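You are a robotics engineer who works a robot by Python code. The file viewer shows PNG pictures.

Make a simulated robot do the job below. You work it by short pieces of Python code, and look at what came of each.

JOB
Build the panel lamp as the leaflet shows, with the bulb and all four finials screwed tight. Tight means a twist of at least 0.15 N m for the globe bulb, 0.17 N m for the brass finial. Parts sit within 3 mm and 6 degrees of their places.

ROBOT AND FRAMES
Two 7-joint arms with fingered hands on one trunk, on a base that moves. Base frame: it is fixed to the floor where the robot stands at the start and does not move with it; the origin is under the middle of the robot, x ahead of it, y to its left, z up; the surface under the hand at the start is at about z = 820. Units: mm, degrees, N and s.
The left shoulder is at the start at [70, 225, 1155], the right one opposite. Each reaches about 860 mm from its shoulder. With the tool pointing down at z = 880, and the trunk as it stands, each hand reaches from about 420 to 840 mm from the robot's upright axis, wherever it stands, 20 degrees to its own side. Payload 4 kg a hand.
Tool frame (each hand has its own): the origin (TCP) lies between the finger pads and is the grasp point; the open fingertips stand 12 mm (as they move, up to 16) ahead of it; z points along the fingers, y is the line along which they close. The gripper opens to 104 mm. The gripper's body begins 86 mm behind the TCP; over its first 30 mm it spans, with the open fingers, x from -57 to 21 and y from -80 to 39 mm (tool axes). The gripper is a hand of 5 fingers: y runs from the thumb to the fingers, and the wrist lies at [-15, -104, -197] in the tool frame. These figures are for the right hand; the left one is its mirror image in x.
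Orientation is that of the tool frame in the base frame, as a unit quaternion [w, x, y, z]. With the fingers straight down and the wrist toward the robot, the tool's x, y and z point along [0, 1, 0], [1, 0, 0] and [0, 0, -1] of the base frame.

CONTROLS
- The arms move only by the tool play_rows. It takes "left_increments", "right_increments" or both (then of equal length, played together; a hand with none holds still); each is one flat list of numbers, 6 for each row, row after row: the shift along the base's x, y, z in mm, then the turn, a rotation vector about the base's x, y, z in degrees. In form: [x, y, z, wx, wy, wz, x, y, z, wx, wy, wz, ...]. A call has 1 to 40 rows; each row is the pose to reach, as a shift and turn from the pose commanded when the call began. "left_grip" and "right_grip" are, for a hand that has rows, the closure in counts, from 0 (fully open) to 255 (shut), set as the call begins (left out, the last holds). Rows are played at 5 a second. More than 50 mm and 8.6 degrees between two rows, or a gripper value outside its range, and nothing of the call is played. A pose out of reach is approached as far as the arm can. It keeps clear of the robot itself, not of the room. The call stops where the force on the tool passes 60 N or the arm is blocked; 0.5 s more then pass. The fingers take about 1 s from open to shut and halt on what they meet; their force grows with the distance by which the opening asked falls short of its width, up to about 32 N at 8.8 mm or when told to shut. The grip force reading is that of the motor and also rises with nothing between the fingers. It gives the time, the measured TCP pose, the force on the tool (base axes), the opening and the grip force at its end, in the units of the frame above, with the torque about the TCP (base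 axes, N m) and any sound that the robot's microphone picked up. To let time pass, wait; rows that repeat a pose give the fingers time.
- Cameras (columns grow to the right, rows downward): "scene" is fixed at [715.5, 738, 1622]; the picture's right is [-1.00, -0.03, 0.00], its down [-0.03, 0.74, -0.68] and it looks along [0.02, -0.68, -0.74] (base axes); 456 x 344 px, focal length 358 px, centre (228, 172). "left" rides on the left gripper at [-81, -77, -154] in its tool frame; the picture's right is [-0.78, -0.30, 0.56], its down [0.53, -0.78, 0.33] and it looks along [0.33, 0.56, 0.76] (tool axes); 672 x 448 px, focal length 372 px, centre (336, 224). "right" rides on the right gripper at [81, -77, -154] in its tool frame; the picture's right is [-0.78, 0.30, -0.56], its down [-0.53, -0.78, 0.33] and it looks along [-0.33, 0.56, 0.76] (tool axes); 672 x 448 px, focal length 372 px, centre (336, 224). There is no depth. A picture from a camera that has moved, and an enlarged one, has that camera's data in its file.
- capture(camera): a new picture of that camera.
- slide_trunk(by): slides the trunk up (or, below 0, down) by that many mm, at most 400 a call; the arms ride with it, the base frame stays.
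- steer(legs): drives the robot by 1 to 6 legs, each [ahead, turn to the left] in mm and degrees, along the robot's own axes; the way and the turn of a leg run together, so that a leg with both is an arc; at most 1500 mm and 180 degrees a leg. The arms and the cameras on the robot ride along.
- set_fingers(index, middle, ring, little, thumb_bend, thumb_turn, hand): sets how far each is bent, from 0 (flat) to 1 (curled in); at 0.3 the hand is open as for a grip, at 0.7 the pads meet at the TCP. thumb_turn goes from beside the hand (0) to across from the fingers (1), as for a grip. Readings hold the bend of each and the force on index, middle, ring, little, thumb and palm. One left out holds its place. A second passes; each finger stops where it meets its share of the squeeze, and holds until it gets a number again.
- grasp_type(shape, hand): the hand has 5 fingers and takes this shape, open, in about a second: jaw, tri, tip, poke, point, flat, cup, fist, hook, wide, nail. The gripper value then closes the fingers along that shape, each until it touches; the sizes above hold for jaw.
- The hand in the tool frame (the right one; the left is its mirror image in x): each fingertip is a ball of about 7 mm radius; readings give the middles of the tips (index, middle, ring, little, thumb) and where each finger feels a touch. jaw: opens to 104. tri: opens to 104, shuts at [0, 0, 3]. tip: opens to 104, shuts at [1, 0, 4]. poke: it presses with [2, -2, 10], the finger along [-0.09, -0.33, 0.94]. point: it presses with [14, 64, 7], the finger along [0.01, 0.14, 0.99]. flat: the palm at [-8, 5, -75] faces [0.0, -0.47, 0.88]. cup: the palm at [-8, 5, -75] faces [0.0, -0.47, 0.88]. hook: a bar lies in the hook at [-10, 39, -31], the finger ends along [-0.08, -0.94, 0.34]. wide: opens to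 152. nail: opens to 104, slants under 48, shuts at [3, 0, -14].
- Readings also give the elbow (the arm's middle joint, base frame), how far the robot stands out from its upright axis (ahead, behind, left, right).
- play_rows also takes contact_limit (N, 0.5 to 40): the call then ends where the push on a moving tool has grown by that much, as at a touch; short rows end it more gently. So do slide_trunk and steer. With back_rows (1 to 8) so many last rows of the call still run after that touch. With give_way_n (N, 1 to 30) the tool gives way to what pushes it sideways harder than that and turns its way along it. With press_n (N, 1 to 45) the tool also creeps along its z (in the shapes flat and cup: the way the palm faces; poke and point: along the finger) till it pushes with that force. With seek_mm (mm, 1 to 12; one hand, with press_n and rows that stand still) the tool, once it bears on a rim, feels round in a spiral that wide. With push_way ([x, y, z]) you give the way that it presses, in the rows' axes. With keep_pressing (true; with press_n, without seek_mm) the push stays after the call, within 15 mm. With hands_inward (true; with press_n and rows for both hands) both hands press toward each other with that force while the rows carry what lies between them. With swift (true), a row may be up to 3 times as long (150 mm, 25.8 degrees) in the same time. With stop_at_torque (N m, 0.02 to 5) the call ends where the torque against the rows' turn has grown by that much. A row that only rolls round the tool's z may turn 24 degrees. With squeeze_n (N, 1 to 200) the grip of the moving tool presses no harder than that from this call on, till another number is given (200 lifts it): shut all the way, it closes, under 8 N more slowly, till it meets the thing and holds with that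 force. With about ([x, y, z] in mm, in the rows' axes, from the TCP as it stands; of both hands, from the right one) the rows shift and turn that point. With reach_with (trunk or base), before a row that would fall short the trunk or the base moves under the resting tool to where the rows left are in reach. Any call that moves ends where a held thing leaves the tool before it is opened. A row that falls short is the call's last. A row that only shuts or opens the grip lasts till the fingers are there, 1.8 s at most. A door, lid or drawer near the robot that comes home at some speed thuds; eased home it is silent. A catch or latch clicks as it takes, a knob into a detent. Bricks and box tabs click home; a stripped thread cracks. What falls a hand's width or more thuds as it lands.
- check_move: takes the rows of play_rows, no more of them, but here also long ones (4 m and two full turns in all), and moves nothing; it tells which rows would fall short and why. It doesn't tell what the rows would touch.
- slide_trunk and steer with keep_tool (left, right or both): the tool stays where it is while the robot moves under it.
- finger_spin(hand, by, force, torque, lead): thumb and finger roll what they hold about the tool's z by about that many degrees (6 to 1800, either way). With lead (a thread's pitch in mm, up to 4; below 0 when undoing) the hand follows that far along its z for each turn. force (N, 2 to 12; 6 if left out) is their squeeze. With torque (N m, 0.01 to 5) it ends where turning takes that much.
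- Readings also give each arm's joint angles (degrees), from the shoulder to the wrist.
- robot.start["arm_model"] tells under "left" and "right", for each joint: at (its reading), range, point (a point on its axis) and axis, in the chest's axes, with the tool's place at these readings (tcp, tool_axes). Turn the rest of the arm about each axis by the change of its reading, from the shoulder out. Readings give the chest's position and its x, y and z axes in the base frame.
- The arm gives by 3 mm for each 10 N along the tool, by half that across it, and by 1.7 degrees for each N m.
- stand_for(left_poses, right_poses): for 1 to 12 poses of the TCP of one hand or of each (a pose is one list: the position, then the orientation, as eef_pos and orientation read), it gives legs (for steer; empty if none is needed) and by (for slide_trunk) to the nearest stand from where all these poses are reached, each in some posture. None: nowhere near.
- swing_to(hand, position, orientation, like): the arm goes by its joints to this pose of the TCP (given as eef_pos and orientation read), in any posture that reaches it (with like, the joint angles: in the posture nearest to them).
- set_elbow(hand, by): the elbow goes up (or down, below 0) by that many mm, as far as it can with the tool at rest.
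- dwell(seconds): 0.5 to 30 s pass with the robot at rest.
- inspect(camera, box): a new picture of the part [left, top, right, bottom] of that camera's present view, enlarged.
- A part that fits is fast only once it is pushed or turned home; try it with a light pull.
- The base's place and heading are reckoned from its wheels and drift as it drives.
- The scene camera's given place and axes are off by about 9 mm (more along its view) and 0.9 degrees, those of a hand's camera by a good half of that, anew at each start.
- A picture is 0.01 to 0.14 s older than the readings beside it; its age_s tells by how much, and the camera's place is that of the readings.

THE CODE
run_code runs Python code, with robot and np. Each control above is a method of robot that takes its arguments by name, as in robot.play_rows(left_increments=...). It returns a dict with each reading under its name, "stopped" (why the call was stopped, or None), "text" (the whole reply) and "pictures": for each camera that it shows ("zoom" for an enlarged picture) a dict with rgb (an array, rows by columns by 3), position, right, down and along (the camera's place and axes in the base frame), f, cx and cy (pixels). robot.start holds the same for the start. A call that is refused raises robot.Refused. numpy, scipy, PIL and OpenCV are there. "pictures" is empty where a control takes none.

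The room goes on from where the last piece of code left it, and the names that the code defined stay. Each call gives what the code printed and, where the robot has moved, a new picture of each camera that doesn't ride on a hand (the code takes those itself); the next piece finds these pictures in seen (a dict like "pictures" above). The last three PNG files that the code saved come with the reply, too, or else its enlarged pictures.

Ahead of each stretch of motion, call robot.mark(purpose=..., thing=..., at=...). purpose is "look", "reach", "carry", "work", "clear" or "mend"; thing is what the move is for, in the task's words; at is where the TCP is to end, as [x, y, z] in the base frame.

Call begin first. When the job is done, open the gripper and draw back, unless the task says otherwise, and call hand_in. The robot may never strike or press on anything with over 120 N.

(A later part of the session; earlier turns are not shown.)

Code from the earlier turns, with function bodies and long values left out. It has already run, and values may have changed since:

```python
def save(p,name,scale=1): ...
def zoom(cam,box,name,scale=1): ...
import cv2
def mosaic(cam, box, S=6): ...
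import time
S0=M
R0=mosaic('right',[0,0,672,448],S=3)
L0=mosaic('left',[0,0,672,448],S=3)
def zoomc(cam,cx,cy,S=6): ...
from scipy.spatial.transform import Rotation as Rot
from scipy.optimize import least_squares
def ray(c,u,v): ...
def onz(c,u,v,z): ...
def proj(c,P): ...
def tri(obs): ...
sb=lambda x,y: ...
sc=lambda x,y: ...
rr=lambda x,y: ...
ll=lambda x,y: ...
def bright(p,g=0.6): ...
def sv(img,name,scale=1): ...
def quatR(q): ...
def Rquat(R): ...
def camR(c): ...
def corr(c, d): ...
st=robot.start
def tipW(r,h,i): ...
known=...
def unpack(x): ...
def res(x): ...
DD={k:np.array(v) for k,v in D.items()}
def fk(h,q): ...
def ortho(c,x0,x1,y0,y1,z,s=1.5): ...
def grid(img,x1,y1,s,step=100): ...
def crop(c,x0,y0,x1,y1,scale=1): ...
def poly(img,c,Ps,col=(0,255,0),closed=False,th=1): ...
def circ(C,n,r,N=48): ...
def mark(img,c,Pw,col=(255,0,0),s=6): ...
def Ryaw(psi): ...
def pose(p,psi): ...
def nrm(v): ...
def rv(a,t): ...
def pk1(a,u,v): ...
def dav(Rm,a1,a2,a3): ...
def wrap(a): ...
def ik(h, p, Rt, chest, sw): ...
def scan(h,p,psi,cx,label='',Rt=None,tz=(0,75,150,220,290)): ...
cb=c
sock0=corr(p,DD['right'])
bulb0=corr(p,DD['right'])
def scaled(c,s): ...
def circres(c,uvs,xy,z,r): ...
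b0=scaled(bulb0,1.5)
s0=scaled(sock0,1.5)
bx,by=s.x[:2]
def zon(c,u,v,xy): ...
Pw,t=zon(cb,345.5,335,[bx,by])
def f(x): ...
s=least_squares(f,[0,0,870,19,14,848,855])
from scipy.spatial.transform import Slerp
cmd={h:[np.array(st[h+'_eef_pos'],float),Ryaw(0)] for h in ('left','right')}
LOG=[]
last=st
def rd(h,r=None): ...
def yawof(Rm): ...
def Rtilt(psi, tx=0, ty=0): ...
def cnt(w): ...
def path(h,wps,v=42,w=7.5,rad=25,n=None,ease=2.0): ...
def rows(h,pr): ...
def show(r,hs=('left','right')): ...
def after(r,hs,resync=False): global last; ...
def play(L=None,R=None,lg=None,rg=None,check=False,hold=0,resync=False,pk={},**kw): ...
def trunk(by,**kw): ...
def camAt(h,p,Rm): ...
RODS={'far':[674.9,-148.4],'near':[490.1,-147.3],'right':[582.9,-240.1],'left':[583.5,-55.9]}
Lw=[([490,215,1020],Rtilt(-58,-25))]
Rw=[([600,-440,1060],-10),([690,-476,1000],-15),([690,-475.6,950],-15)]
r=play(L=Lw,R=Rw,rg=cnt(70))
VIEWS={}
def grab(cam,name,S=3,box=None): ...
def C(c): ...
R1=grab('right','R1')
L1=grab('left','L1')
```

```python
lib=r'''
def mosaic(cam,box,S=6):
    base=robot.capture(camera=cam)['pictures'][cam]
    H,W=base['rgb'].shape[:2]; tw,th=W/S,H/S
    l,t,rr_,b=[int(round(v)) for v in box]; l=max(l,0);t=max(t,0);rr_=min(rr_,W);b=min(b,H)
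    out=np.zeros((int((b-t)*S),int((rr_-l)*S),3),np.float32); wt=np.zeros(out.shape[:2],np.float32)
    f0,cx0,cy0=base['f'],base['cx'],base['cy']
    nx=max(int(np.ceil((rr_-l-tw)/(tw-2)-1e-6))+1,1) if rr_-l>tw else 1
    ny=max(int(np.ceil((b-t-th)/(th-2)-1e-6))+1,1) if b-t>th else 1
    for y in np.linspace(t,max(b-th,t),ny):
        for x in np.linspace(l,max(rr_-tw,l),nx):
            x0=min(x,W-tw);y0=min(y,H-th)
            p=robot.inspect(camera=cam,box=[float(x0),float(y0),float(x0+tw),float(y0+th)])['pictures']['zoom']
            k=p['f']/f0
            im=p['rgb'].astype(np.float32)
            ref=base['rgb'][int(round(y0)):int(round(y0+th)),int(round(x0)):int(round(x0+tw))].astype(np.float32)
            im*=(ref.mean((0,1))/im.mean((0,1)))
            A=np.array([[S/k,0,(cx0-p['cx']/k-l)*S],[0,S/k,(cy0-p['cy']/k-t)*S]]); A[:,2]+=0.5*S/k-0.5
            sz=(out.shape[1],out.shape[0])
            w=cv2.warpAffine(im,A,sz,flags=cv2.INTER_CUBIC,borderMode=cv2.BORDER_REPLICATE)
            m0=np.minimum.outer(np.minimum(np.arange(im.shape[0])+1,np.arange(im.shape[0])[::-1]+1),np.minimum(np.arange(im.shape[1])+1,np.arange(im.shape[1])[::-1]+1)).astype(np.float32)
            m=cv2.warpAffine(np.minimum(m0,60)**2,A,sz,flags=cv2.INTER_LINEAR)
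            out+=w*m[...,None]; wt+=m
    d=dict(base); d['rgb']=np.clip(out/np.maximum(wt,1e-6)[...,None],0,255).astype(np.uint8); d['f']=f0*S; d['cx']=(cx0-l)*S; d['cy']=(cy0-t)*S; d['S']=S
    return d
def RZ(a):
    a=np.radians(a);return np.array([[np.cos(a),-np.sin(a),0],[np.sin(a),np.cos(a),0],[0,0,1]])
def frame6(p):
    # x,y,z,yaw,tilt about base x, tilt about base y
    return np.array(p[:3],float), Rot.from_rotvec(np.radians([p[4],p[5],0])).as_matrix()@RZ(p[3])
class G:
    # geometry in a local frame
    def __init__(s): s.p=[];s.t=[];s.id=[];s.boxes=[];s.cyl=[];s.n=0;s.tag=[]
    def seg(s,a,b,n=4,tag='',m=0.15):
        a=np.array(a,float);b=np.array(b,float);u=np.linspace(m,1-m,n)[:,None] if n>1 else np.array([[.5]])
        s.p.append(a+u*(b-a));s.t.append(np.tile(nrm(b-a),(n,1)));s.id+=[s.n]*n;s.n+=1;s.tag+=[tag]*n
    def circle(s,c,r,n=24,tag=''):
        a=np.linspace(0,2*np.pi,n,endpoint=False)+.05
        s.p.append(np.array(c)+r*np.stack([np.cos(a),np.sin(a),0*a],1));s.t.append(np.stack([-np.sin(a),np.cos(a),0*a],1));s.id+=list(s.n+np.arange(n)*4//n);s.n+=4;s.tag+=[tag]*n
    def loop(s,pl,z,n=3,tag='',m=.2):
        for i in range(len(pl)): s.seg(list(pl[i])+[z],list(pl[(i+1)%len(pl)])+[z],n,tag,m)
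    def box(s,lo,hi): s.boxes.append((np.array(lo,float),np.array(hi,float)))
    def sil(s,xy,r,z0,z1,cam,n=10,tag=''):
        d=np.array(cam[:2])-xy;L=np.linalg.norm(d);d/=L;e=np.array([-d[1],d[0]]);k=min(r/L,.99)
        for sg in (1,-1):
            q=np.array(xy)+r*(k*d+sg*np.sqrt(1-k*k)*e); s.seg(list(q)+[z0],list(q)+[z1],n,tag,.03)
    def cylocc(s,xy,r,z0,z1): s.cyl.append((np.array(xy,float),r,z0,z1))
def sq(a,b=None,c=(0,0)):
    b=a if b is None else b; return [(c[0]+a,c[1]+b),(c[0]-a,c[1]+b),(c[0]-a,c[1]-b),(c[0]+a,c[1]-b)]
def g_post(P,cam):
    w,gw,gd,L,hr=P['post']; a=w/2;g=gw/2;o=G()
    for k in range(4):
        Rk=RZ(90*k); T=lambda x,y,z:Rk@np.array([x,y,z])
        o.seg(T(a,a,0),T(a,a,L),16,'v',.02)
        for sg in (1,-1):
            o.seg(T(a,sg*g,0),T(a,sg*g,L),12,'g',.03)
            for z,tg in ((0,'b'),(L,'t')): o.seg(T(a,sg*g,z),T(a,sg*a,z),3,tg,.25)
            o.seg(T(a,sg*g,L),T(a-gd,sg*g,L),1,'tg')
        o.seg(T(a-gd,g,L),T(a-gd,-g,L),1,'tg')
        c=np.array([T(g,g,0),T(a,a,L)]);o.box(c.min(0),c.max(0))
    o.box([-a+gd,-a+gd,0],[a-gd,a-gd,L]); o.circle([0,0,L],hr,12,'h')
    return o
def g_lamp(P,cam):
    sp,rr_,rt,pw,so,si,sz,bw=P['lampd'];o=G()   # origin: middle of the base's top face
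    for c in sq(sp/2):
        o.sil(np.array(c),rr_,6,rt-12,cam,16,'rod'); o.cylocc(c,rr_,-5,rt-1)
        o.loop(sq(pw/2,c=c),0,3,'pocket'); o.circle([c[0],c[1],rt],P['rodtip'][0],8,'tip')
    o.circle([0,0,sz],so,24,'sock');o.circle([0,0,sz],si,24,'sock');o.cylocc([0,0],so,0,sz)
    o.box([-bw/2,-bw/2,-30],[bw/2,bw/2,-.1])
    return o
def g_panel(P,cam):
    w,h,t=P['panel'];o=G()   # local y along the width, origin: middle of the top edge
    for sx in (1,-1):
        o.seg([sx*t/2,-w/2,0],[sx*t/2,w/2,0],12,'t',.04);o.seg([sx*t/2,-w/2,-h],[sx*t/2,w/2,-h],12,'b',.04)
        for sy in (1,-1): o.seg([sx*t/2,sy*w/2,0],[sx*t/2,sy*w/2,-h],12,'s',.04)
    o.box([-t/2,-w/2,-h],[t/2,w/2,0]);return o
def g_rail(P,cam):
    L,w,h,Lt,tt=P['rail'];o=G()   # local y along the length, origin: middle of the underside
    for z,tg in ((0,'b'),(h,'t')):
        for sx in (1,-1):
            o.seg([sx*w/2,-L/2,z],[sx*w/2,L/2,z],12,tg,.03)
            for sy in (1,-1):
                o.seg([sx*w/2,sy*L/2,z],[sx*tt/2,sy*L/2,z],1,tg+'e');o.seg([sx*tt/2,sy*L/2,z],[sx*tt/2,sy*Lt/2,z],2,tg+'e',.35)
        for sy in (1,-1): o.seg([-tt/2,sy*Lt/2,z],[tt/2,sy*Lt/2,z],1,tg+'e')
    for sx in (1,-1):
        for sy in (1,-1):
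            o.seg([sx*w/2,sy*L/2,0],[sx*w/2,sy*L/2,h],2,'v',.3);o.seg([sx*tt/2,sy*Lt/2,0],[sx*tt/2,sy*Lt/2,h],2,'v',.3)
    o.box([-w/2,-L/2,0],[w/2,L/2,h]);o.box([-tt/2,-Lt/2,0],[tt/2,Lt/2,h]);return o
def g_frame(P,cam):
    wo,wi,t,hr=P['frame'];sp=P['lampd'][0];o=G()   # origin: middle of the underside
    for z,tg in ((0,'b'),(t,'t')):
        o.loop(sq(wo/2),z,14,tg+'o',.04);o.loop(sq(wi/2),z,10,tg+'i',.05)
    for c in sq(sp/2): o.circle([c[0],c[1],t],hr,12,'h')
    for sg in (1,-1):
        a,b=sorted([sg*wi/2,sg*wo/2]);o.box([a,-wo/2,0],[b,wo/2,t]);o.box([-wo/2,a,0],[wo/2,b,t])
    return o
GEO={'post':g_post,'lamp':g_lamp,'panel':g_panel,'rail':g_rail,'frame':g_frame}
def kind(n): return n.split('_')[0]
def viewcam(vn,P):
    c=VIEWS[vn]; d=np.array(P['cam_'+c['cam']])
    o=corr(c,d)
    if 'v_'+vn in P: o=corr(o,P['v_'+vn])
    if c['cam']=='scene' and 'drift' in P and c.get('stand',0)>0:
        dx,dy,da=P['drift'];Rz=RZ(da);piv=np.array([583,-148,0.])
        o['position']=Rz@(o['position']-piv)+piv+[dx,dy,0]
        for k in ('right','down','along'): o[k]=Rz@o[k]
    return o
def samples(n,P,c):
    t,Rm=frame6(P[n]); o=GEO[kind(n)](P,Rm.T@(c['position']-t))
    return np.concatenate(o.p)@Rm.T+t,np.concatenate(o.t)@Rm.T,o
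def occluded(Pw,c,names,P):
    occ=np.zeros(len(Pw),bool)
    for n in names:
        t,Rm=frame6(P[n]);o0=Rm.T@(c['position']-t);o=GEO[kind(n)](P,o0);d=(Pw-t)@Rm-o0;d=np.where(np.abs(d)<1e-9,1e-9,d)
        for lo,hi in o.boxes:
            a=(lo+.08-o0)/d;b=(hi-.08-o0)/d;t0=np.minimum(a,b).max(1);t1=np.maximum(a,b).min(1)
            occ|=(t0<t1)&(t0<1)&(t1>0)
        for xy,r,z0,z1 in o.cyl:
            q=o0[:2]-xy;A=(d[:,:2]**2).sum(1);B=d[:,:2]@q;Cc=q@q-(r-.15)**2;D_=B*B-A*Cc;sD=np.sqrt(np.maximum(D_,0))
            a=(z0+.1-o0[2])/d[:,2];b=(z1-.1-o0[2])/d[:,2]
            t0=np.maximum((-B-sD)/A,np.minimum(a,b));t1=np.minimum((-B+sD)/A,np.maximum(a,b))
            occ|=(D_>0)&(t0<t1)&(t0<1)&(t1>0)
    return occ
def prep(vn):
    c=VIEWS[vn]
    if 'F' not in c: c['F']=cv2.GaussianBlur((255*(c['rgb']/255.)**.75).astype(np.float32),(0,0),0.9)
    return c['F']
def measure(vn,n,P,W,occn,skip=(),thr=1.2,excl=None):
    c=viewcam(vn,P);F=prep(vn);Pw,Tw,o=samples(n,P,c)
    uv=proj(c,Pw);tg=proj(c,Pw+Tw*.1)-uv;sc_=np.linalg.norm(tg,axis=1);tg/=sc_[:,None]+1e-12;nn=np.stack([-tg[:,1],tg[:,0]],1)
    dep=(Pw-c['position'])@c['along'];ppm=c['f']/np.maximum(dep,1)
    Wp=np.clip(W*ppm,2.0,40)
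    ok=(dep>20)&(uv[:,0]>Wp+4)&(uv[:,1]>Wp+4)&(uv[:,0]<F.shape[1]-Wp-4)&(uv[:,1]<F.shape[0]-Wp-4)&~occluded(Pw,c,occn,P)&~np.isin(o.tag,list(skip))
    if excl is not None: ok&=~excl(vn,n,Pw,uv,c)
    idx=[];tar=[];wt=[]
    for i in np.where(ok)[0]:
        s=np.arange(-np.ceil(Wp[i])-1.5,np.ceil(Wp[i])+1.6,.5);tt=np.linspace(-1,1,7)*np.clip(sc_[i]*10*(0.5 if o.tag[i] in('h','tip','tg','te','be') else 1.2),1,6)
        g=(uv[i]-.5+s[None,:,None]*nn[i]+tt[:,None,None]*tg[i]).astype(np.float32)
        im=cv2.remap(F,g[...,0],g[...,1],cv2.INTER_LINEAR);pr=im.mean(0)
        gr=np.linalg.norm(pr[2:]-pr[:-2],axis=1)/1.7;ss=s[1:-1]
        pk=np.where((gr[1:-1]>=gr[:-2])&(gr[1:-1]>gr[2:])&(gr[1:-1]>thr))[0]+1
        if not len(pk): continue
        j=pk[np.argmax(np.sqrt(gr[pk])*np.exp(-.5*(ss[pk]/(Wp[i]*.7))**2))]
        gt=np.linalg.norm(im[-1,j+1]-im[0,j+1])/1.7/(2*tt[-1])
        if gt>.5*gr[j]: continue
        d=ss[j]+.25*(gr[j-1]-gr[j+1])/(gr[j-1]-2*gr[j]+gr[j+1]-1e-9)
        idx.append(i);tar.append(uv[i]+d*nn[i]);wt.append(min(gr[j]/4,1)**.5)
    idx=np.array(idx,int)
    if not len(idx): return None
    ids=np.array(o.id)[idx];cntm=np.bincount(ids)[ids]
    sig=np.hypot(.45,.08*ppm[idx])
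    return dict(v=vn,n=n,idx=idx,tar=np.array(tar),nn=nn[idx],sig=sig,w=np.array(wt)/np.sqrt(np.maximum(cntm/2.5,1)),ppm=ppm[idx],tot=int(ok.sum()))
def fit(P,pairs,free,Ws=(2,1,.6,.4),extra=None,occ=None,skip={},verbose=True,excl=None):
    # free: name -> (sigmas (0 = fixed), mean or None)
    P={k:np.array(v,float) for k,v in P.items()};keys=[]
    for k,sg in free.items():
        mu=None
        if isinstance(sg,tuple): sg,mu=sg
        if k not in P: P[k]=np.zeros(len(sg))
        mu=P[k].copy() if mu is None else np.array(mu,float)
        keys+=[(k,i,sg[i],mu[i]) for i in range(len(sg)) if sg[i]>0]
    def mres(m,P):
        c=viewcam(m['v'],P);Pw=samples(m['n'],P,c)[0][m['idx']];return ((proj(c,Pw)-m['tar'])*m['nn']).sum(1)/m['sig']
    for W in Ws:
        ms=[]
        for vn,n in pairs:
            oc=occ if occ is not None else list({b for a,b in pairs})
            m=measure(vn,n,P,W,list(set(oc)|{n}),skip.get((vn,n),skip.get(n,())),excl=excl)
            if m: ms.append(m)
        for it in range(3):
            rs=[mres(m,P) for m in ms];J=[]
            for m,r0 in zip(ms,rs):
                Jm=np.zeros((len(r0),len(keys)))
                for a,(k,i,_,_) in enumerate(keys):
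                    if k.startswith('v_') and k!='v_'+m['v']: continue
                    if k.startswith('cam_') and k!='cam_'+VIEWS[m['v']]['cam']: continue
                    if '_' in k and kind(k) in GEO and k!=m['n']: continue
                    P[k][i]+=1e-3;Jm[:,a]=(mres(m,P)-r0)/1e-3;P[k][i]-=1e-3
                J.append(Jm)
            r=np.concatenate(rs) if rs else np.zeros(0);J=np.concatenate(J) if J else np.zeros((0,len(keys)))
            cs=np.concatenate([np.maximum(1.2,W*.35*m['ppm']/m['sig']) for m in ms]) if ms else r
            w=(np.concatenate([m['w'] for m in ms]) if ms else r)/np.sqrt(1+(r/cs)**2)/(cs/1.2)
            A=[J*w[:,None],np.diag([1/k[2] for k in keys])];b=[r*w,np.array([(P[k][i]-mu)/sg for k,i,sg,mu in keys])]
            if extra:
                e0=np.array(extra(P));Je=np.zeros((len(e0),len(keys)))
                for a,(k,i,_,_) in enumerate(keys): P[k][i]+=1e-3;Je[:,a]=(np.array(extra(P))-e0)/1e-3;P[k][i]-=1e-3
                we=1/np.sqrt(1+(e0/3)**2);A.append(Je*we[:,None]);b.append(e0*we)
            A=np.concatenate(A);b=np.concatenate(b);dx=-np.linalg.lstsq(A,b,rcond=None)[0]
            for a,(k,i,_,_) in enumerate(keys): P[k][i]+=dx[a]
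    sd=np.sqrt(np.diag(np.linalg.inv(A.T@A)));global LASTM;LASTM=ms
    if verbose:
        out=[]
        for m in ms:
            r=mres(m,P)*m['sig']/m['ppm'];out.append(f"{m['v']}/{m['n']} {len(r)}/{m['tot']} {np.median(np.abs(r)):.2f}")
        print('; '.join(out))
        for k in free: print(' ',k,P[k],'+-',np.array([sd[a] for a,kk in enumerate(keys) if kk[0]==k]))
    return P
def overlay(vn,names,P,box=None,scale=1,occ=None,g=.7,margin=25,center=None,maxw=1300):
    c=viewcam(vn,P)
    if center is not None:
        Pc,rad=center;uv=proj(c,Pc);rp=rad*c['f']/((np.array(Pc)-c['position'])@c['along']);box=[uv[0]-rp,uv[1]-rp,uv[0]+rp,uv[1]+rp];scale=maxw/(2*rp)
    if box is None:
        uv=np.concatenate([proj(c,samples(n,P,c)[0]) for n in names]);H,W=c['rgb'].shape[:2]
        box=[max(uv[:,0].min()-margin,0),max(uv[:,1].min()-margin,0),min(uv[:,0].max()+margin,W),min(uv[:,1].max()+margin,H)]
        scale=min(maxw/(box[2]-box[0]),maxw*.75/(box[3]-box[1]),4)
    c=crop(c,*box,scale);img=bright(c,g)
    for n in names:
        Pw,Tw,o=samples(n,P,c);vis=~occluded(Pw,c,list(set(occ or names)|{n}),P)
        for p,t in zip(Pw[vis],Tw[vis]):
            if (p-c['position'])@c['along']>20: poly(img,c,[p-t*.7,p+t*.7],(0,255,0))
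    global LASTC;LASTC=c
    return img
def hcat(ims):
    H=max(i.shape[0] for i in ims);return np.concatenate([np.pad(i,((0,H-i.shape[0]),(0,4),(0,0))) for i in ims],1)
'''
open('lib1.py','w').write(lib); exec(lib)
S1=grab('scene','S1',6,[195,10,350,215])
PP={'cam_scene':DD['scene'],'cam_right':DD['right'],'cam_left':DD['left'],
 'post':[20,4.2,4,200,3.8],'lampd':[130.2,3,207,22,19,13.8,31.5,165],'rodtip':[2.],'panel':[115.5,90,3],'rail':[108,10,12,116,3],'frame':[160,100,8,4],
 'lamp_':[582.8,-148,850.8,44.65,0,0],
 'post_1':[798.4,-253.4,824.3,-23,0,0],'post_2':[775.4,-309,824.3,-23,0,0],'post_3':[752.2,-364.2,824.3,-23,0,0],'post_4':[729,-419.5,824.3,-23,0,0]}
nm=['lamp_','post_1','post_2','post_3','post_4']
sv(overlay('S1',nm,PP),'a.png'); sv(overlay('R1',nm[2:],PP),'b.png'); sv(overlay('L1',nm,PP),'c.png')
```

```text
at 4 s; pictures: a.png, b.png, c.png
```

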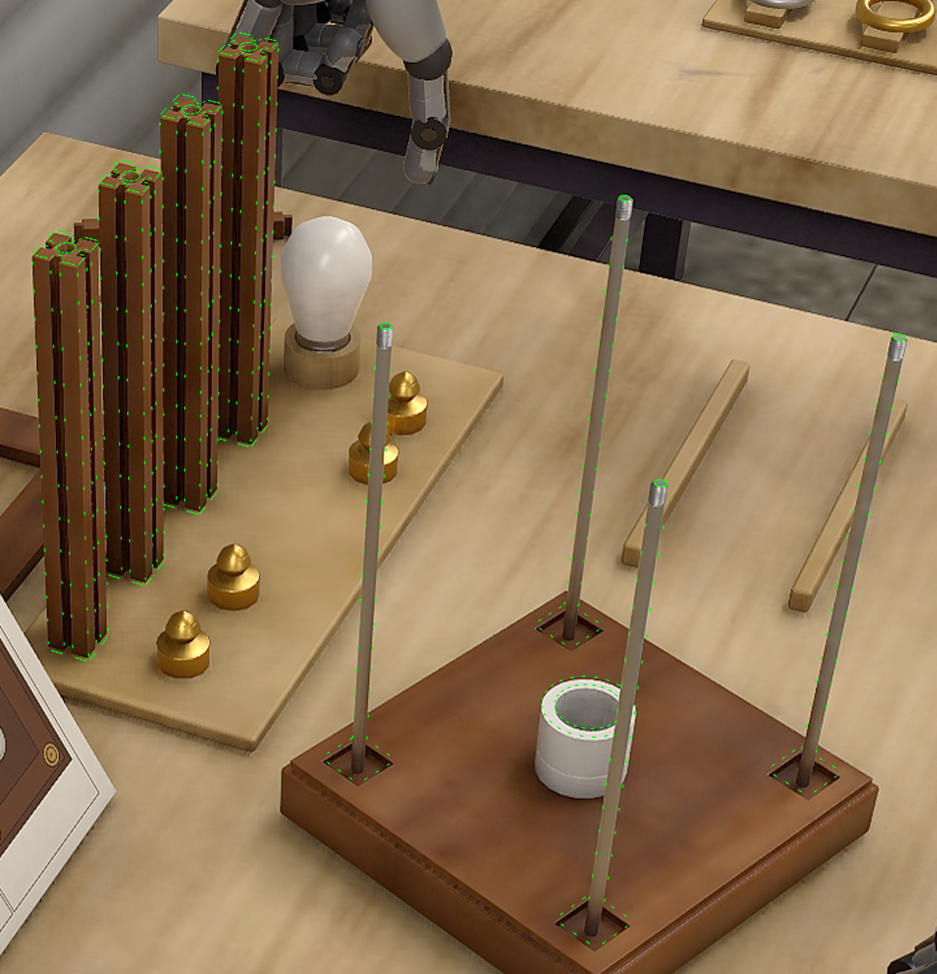

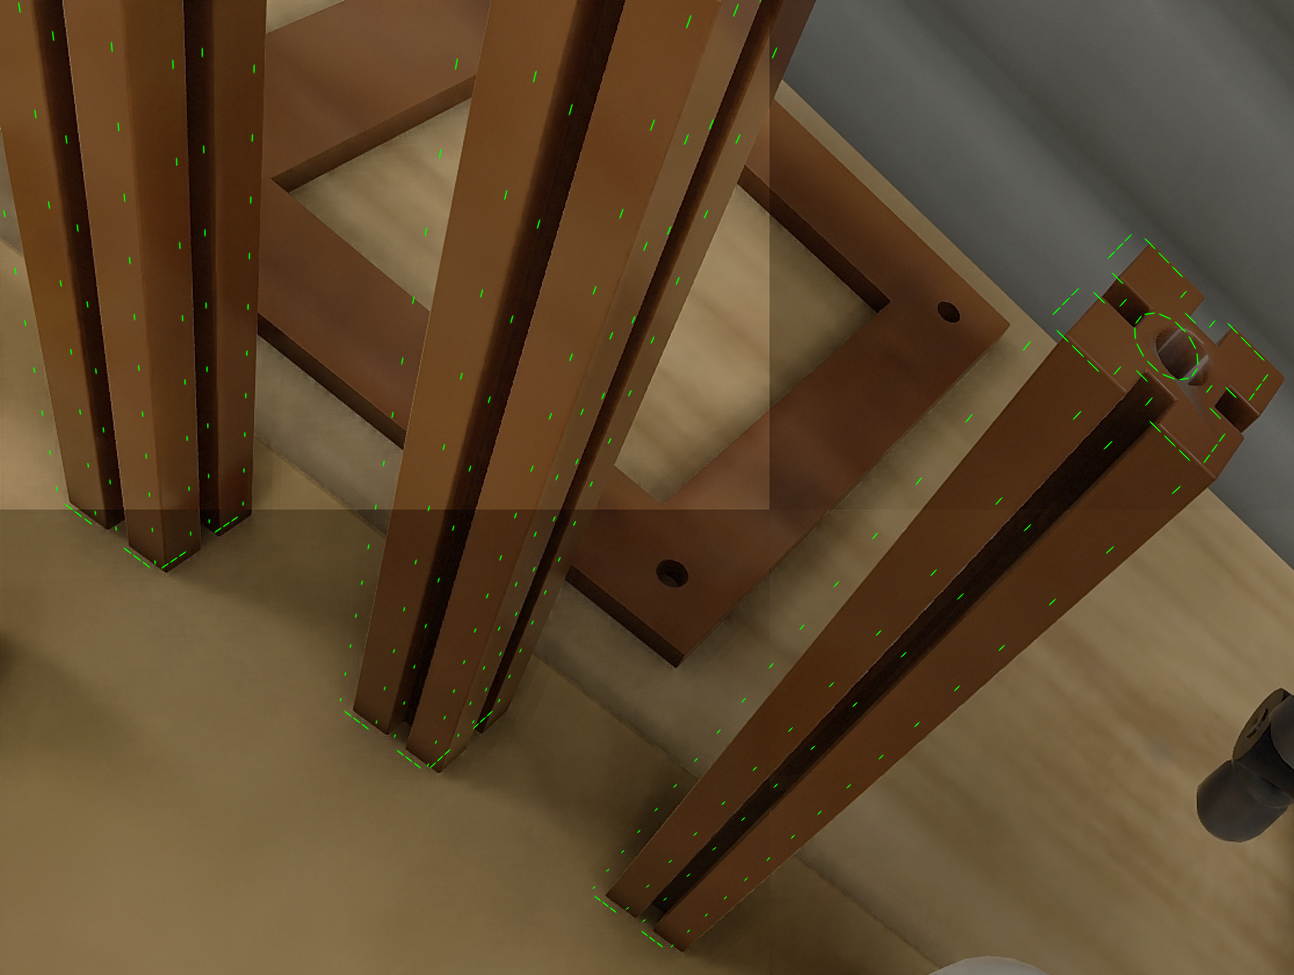

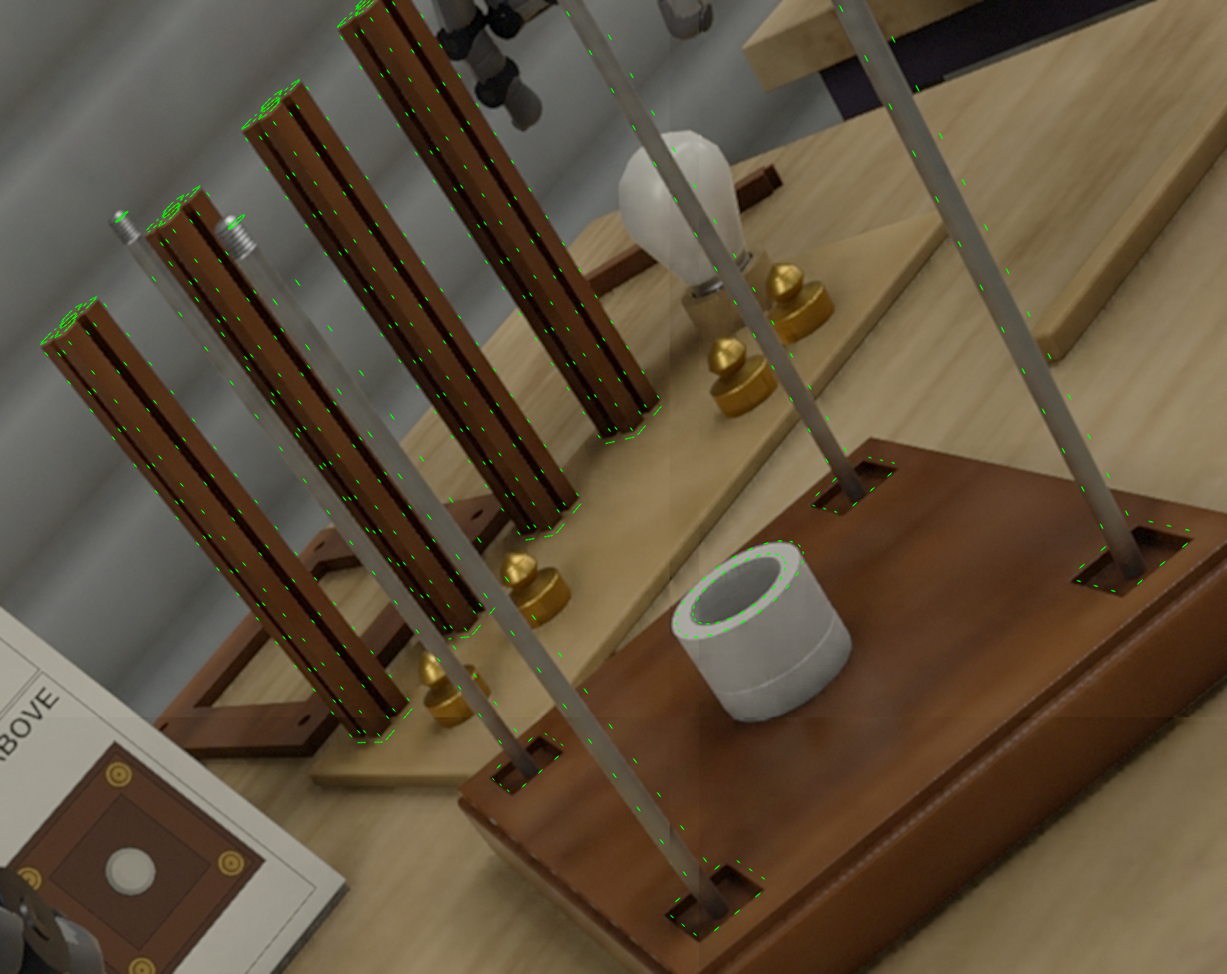

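```python
R1=grab('right','R1',3,[0,0,448,448])
PP['post']=[19.5,4.2,4,200,3.5]; PP['lamp_'][2]=849.8; PP['lampd']=[130.2,3,208,20.5,19,13.8,32,165]
# rack: rows (far to near), columns (right, left)
pr_={'moonF':[851.3,185.4],'red2':[782.3,214.8],'red3':[713.3,244],'moonN':[644.4,273.2],'greenF':[910,323.4],'blue2':[841,352.9],'blue3':[772,382.2],'greenN':[703,411.4]}
for k,v in pr_.items(): PP['panel_'+k]=v+[915.8,-23,0,0]
posts=['post_1','post_2','post_3','post_4']; pans=['panel_'+k for k in pr_]
pairs=[('S1',n) for n in ['lamp_']+posts]+[('R0',n) for n in ['lamp_']+posts[:3]]+[('R1',n) for n in posts[1:]]+[('L1',n) for n in ['lamp_']+posts]+[('S0',n) for n in pans]+[('L0','panel_'+k) for k in ('moonF','red2','red3')]
free={'cam_scene':([6,6,9,.6,.6,.6],[0]*6),'cam_right':([3,3,5,.35,.35,.35],[0]*6),'cam_left':([3,3,5,.35,.35,.35],[0]*6),
 'post':[1,.6,.6,2,.6],'lampd':[1,.3,3,1.5,.5,.5,2,0],'rodtip':[.5],'panel':[1,0,.5],'lamp_':[5,5,5,2,.03,.03]}
VN=[.5,.5,.5,.08,.08,.08]
for v in ('R0','R1','L0','L1'): free['v_'+v]=(VN,[0]*6)
for n in posts: free[n]=[5,5,5,3,.02,.02]
for n in pans: free[n]=[5,5,5,2,.5,2]
def ex0(P):
    o=[(P[n][2]-P['post_1'][2])/.05 for n in posts[1:]]+[(P[n][2]-P[pans[0]][2])/.1 for n in pans[1:]]
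    for Pk,(c,u,v),s in known:
        vn={id(S0):'S0',id(R0):'R0',id(L0):'L0'}[id(c)]
        o+=list((proj(viewcam(vn,P),Pk)-[u,v])/(s*1.5))
    return o
t0=time.time()
P1=fit(PP,pairs,free,Ws=(3,2,1.2,.7,.5),extra=ex0,skip={n:('b',) for n in pans})
print(time.time()-t0)
sv(overlay('R1',nm[2:],P1),'b.png')
```

```text
S1/lamp_ 219/244 0.06; S1/post_1 150/156 0.08; S1/post_2 150/156 0.07; S1/post_3 139/142 0.06; S1/post_4 134/142 0.07; R0/lamp_ 169/171 0.04; R0/post_1 147/156 0.04; R0/post_2 151/156 0.07; R0/post_3 144/156 0.05; R1/post_2 72/72 0.07; R1/post_3 100/102 0.06; R1/post_4 109/111 0.04; L1/lamp_ 211/223 0.14; L1/post_1 144/156 0.16; L1/post_2 112/122 0.15; L1/post_3 149/156 0.17; L1/post_4 121/123 0.16; S0/panel_moonF 54/60 0.03; S0/panel_red2 56/60 0.03; S0/panel_red3 58/60 0.05; S0/panel_moonN 56/60 0.07; S0/panel_greenF 59/60 0.09; S0/panel_blue2 59/60 0.04; S0/panel_blue3 58/60 0.04; S0/panel_greenN 60/60 0.04; L0/panel_moonF 57/60 0.16; L0/panel_red2 59/60 0.15; L0/panel_red3 59/60 0.07
  cam_scene [-4.64 -0.71  3.1   0.68 -0.69 -0.09] +- [1.2  0.76 1.75 0.02 0.06 0.06]
  cam_right [-0.28  1.71 -7.9   0.4  -0.14  0.28] +- [0.76 0.77 1.05 0.08 0.06 0.08]
  cam_left [ 1.36  2.51 -1.83  0.07 -0.01 -0.13] +- [0.85 0.67 1.07 0.09 0.09 0.08]
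  post [ 19.84   4.08   4.43 196.79   3.23] +- [0.04 0.04 0.05 0.28 0.04]
  lampd [130.17   2.75 208.98  21.02  19.01  13.54  32.31 165.  ] +- [0.18 0.03 0.31 0.05 0.05 0.04 0.08]
  rodtip [1.93] +- [0.05]
  panel [116.13  90.     2.94] +- [0.3  0.04]
  lamp_ [ 583.06 -146.83  850.44   44.31   -0.      0.05] +- [0.61 0.73 0.9  0.08 0.02 0.02]
  v_R0 [ 0.3   0.25 -0.18  0.05  0.02 -0.04] +- [0.39 0.41 0.41 0.06 0.06 0.06]
  v_R1 [-0.31 -0.21  0.1  -0.03 -0.03  0.05] +- [0.39 0.41 0.41 0.06 0.06 0.06]
  v_L0 [-0.08 -0.11 -0.09  0.   -0.02 -0.04] +- [0.47 0.46 0.46 0.07 0.07 0.07]
  v_L1 [0.12 0.18 0.07 0.   0.02 0.03] +- [0.47 0.46 0.46 0.07 0.07 0.07]
  post_1 [ 798.86 -254.52  826.84  -22.96   -0.     -0.01] +- [0.76 0.83 0.93 0.23 0.02 0.02]
  post_2 [ 775.43 -309.79  826.85  -23.08    0.01   -0.01] +- [0.78 0.84 0.93 0.18 0.02 0.02]
  post_3 [ 752.05 -365.15  826.83  -22.87   -0.01    0.  ] +- [0.82 0.87 0.93 0.18 0.02 0.02]
  post_4 [ 728.62 -420.45  826.86  -22.8     0.     -0.01] +- [0.86 0.9  0.93 0.22 0.02 0.02]
  panel_moonF [851.84 185.47 916.41 -22.98  -0.11  -0.05] +- [0.74 0.79 0.98 0.12 0.19 0.17]
  panel_red2 [782.73 214.79 916.4  -23.    -0.12  -0.06] +- [0.69 0.74 0.98 0.12 0.2  0.15]
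  panel_red3 [713.65 243.98 916.42 -22.95  -0.03  -0.  ] +- [0.69 0.74 0.98 0.11 0.23 0.15]
  panel_moonN [644.68 273.54 916.41 -22.96   0.04   0.11] +- [0.77 0.95 0.99 0.12 0.47 0.19]
  panel_greenF [910.36 323.74 916.41 -23.04  -0.09  -0.05] +- [0.87 0.89 0.99 0.17 0.43 0.31]
  panel_blue2 [841.24 352.92 916.41 -23.05  -0.13  -0.07] +- [0.82 0.87 0.99 0.15 0.44 0.25]
  panel_blue3 [772.17 382.12 916.41 -23.06  -0.1   -0.02] +- [0.81 0.86 0.99 0.13 0.45 0.2 ]
  panel_greenN [703.14 411.45 916.41 -22.99  -0.03   0.02] +- [0.85 0.91 0.99 0.12 0.48 0.16]
17.977696657180786
at 4 s; pictures: b.png
```

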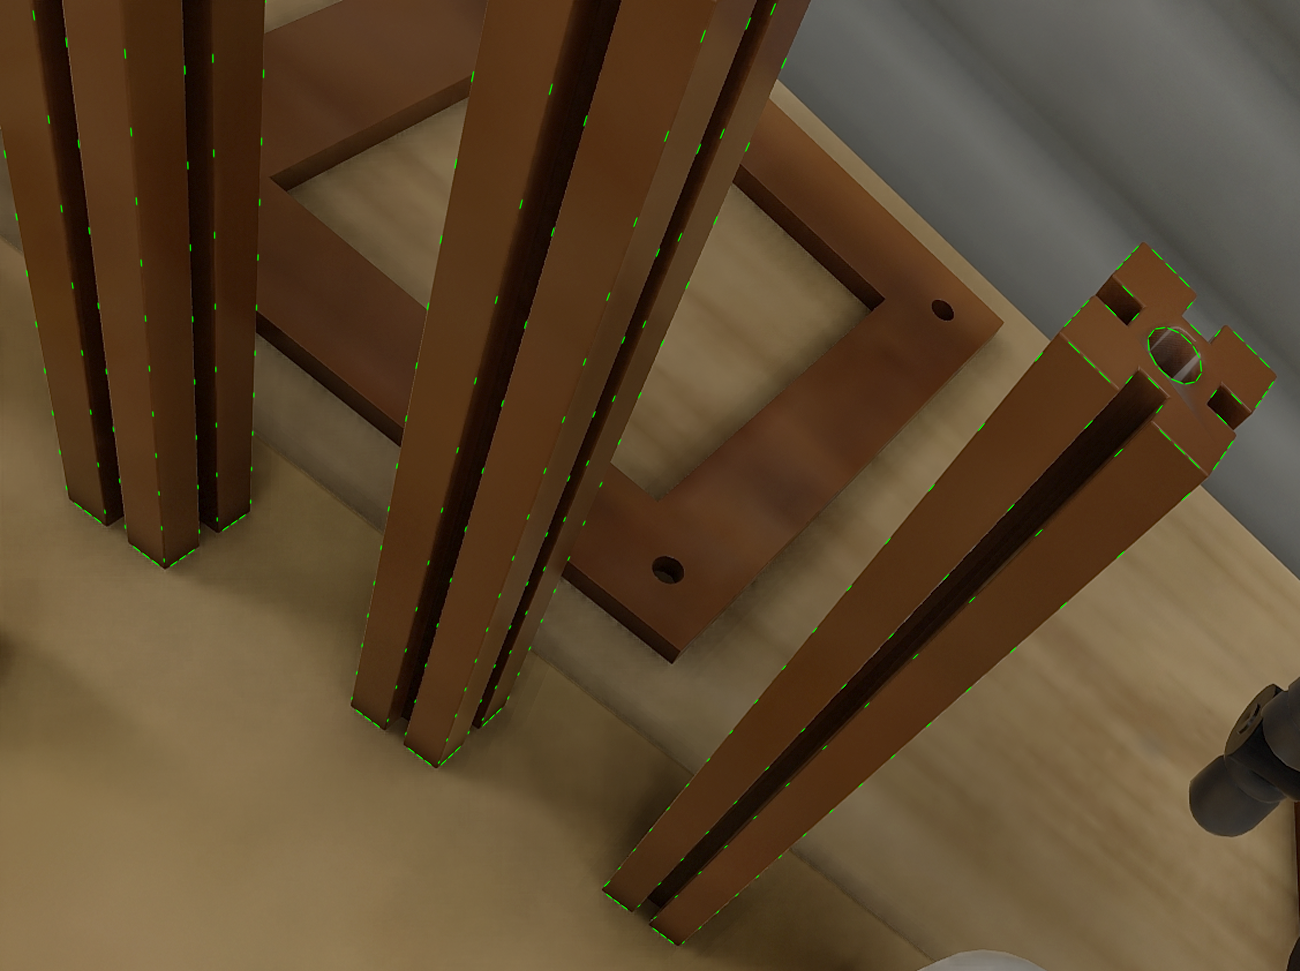

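```python
PP=P1
for k in ('scene','right','left'): DD[k]=PP['cam_'+k]
lib2=r'''
def lathe(o,prof,cam,n=3,tag='sil'):
    cam=np.array(cam);L=np.linalg.norm(cam[:2]);d=cam[:2]/L;e=np.array([-d[1],d[0]])
    for (r0,z0),(r1,z1) in zip(prof[:-1],prof[1:]):
        nr,nz=z1-z0,-(r1-r0)
        k=(nr*r0-nz*(cam[2]-z0))/(nr*L+1e-9); bad=abs(k)>=1; k=np.clip(k,-1,1)
        for sg in (1,-1):
            u=k*d+sg*np.sqrt(1-k*k)*e
            o.seg(list(u*r0)+[z0],list(u*r1)+[z1],n,'bad' if bad else tag,.2)
def g_bulb(P,cam):
    R,zc,rc,zn,rn=P['bulbd'];o=G()   # origin: globe centre
    d=nrm(cam);L=np.linalg.norm(cam);pts_=circ(d*R*R/L,d,R*np.sqrt(1-R*R/L/L),32)
    for a,b in zip(pts_[:-1],pts_[1:]):
        m=nrm(a+b-2*d*R*R/L)*R*np.sqrt(1-R*R/L/L)+d*R*R/L
        o.seg(m-(b-a)/2,m+(b-a)/2,1,'globe' if m[2]>-7 else 'bad')
    lathe(o,[(rn,zn),(R*.93,-10)],cam,6,'neck')
    o.sil(np.zeros(2),rc,-zc+6,zn-2,cam,5,'cap')
    return o
GEO['bulb']=g_bulb
'''
exec(lib2)
PP['bulbd']=np.array([22.3,58,13,-35,13.]); PP['bulb_']=np.array([690,-476,884,0,0,0.])
Pg,res_=tri([(viewcam('R1',PP),561/.66,614.5/.66),(crop(viewcam('S0',PP),1440,370,1620,580,5),345.5,335)]);print(Pg,res_)
PP['bulb_'][:3]=Pg
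P2=fit(PP,[(v,'bulb_') for v in ('R1','S1','L1','R0')],{'bulb_':[3,3,3,0,0,0],'bulbd':[1,0,0,0,1]},Ws=(2,1,1),skip={'bulb_':('bad','cap')},occ=['lamp_'])
sv(hcat([overlay(v,['bulb_'],P2,center=(P2['bulb_'][:3]-[0,0,20],50),maxw=450) for v in ('R1','S1','L1')]),'a.png')
```

```text
[ 688.78 -473.76  886.06] [0.31 0.31]
R1/bulb_ 38/38 0.19; S1/bulb_ 31/32 0.16; L1/bulb_ 29/29 0.29; R0/bulb_ 17/33 0.18
  bulb_ [ 689.25 -474.31  885.42    0.      0.      0.  ] +- [0.06 0.11 0.14]
  bulbd [ 22.52  58.    13.   -35.    13.21] +- [0.05 0.16]
at 4 s; pictures: a.png
```

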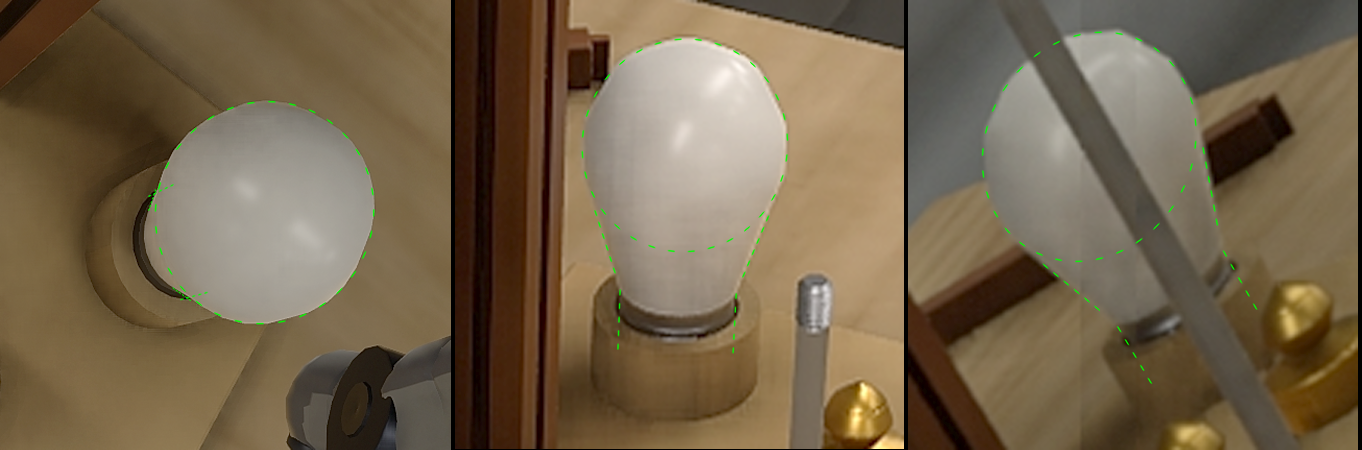

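```python
PP=P2
robot.mark(purpose='reach',thing='globe bulb',at=[689.3,-474.3,888.5])
r=play(R=[([690.2,-474.0,889],-15,25)],rg=cnt(60))
R2=grab('right','R2',3,[170,130,394,370]); sv(bright(R2,.75),'a.png')
```

```text
right: pos [ 689.6 -473.5  886.2] d_cmd [-0.6  0.5 -2.8] yaw -15.0 dR [-0.07  0.09  0.05] F [0.6, -0.4, 0.3] T [-0.03, -0.01, -0.01] open 57.5 gf 0.1 ff [0.0, 0.0, 0.1, 0.0, 0.0, 0.1]
   q [53.2, 41.6, -26.0, 61.5, 38.8, -69.5, 13.5] elbow [284.7, -438.5, 1015.7] tips [[0.0, 35.1, 5.0], [-8.8, -3.4, -47.7], [-25.1, -7.4, -55.1], [-36.2, -8.3, -61.9], [0.0, -37.0, 3.0]]
t 5.0 stopped None chest [-0.2, 0.5, 1152.2] {"right joints allow a turn about the tool's z of": [80.0, -50.0]}
at 5 s; pictures: scene, a.png
```

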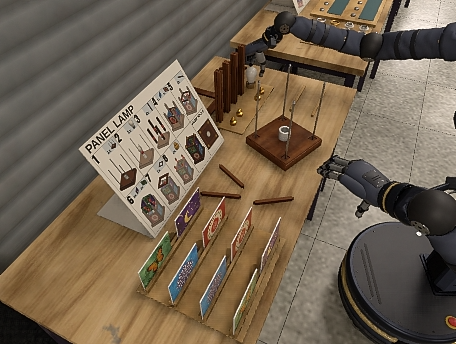

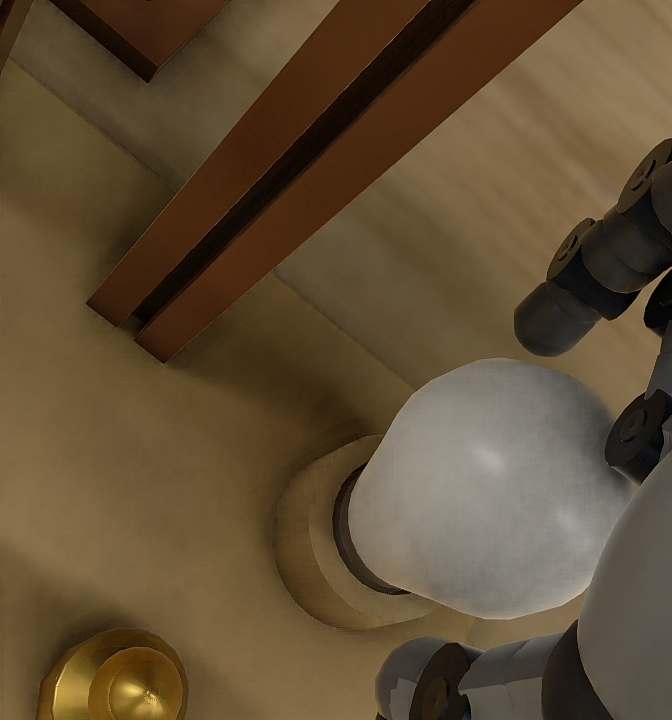

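```python
r=play(R=[(cmd['right'][0]+[0,-0.5,2.5],None,10)],rg=255,squeeze_n=9,hold=4,pk=dict(ease=.5))
R3=grab('right','R3',3,[170,130,394,370]); sv(bright(R3,.75),'a.png')
P3=fit(PP,[('R3','post_4')],{'v_R3':(VN,[0]*6)},Ws=(2,1,.5))
P3=fit(P3,[('R3','bulb_')],{'bulb_':[3,3,1,0,0,0]},Ws=(2,1,1),skip={'bulb_':('bad','cap')})
```

```text
right: pos [ 689.  -474.8  891.2] d_cmd [-1.2 -0.3 -0.3] yaw -15.0 dR [-0.07  0.09  0.05] F [0.5, 0.5, 0.2] T [0.02, 0.0, 0.0] open 39.0 gf 9.0 ff [8.7, 0.0, 0.0, 0.0, 8.7, 0.0]
   q [53.6, 41.6, -26.0, 61.4, 38.9, -69.8, 13.3] elbow [283.2, -437.3, 1016.2] tips [[1.0, 25.4, 4.6], [-9.2, -4.0, -51.4], [-25.1, -7.0, -58.8], [-35.7, -7.3, -65.8], [-0.1, -28.5, 2.7]]
t 6.5 stopped None chest [-0.1, 0.5, 1152.2] {'left_mean force': [0.07, -0.03, -0.34], 'right_mean force': [0.24, 0.16, -0.03], 'right_touch': [[0.8, 21.9, 3.9], None, None, None, [-0.6, -22.8, 3.1]], "right joints allow a turn about the tool's z of": [80.0, -50.0]}
R3/post_4 43/43 0.09
  v_R3 [-0.44 -0.32 -0.27  0.03 -0.04  0.01] +- [0.27 0.25 0.46 0.07 0.06 0.07]
R3/bulb_ 31/36 0.17
  bulb_ [ 690.2  -474.32  884.8     0.      0.      0.  ] +- [0.2  0.31 0.44]
at 6 s; pictures: scene, a.png
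```

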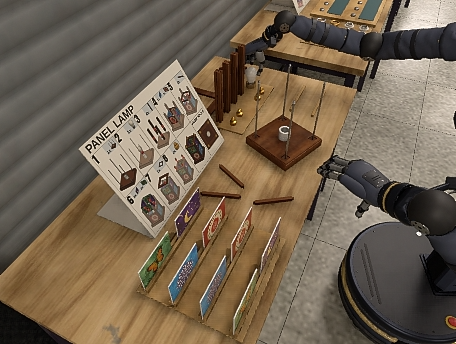

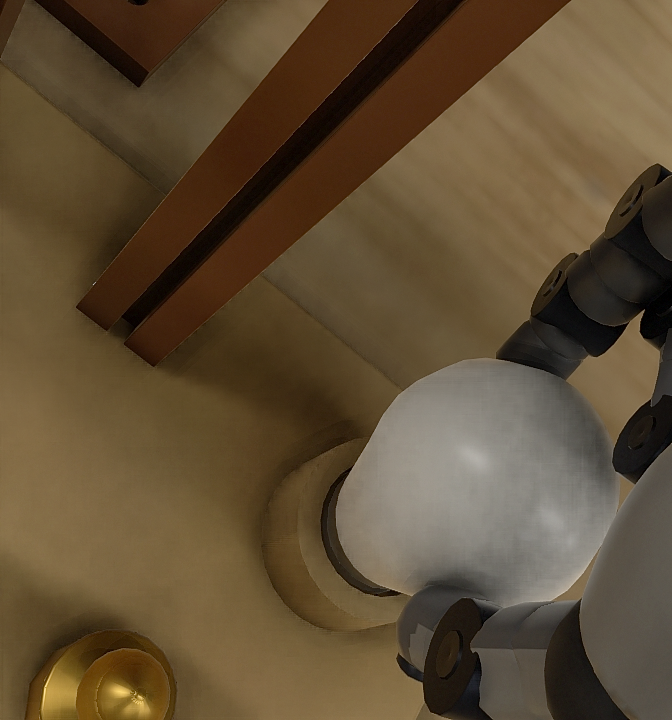

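```python
robot.mark(purpose='carry',thing='globe bulb',at=[583.1,-146.8,945])
r=trunk(140)
Rw=[([670,-440,1120],-8),([610,-260,1160],20),([583.5,-147,1150],32),([583.5,-147,1050],32),([583.5,-147,965],32,30)]
play(R=Rw,check=True)
c=grab('right','R4',1); sv(bright(c,.75),'a.png')
```

```text
left: pos [ 491.7  214.9 1159.2] d_cmd [ 1.7 -0.1 -0.8] yaw -57.6 dR [-0.15 -0.01  0.36] F [-0.3, 0.8, -0.6] T [0.01, -0.01, -0.03] open 103.9 gf 0.0 ff [0.0, 0.1, 0.1, 0.1, 0.0, 0.0]
   q [25.6, 50.1, -3.1, 116.9, 91.9, -71.1, -23.9] elbow [180.7, 478.1, 1109.0] tips [[-6.1, 57.6, 3.1], [11.1, 59.5, 4.8], [27.3, 59.5, 0.2], [43.1, 57.0, -19.1], [-0.5, -58.6, 2.0]]
right: pos [ 690.3 -474.8 1028.6] d_cmd [ 0.1 -0.3 -2.9] yaw -15.0 dR [0.02 0.16 0.05] F [0.4, 0.0, -0.7] T [-0.01, -0.02, -0.01] open 39.5 gf 9.1 ff [8.9, 0.0, 0.0, 0.1, 8.7, 0.0]
   q [53.6, 41.5, -26.0, 61.2, 38.8, -69.6, 13.4] elbow [281.1, -438.2, 1157.2] tips [[1.0, 25.4, 4.6], [-9.7, -1.8, -59.1], [-25.0, -4.0, -65.7], [-36.8, -4.3, -70.1], [-0.1, -28.5, 2.7]]
t 8.8 stopped None chest [1.1, 0.1, 1291.9] {'right_touch': [[-0.1, 21.3, 4.1], None, None, None, [0.0, -22.5, 2.7]]}
17 rows: every row is in reach
right fingertips at the last pose, as now bent (base frame): [[605.0, -132.0, 960.0], [586.0, -156.0, 1023.0], [593.0, -170.0, 1030.0], [599.0, -181.0, 1034.0], [560.0, -162.0, 961.0]]
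at 9 s; pictures: scene, a.png
```

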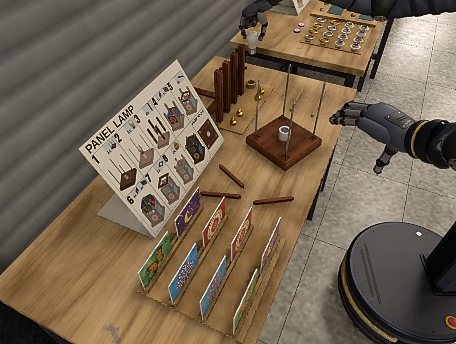

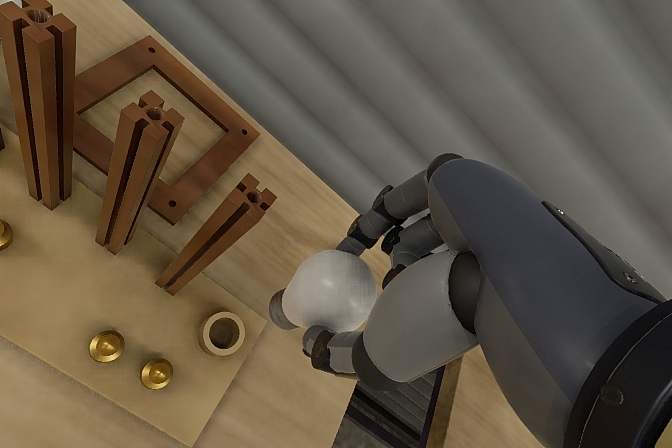

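```python
R4=grab('right','R4',3,[0,0,448,448])
r=play(R=Rw,hold=1)
R5=grab('right','R5',3); L2=grab('left','L2',4,[350,0,672,230]); S2=grab('scene','S2',6,[240,55,335,175])
sv(bright(R5,.75),'a.png',.6); sv(hcat([bright(L2,.75),bright(S2,.75)]),'b.png',.75)
```

```text
right: pos [ 583.  -145.9  964.3] d_cmd [-0.5  1.1 -0.7] yaw 31.7 dR [-0.14  0.21 -0.31] F [-0.1, -0.4, -0.1] T [-0.01, -0.02, 0.01] open 39.5 gf 9.6 ff [8.6, 0.0, 0.1, 0.0, 8.4, 0.1]
   q [37.9, 31.7, -38.0, 97.5, 43.8, -71.6, 6.6] elbow [260.5, -386.8, 1077.3] tips [[1.0, 25.4, 4.6], [-9.7, -1.8, -59.1], [-25.0, -4.0, -65.7], [-36.8, -4.3, -70.1], [-0.1, -28.5, 2.7]]
t 12.5 stopped None chest [0.4, 0.1, 1292.8] {'right_touch': [[0.6, 22.0, 4.3], None, None, None, [-0.1, -22.8, 3.2]], "right joints allow a turn about the tool's z of": [90.0, -160.0]}
at 13 s; pictures: scene, a.png, b.png
```

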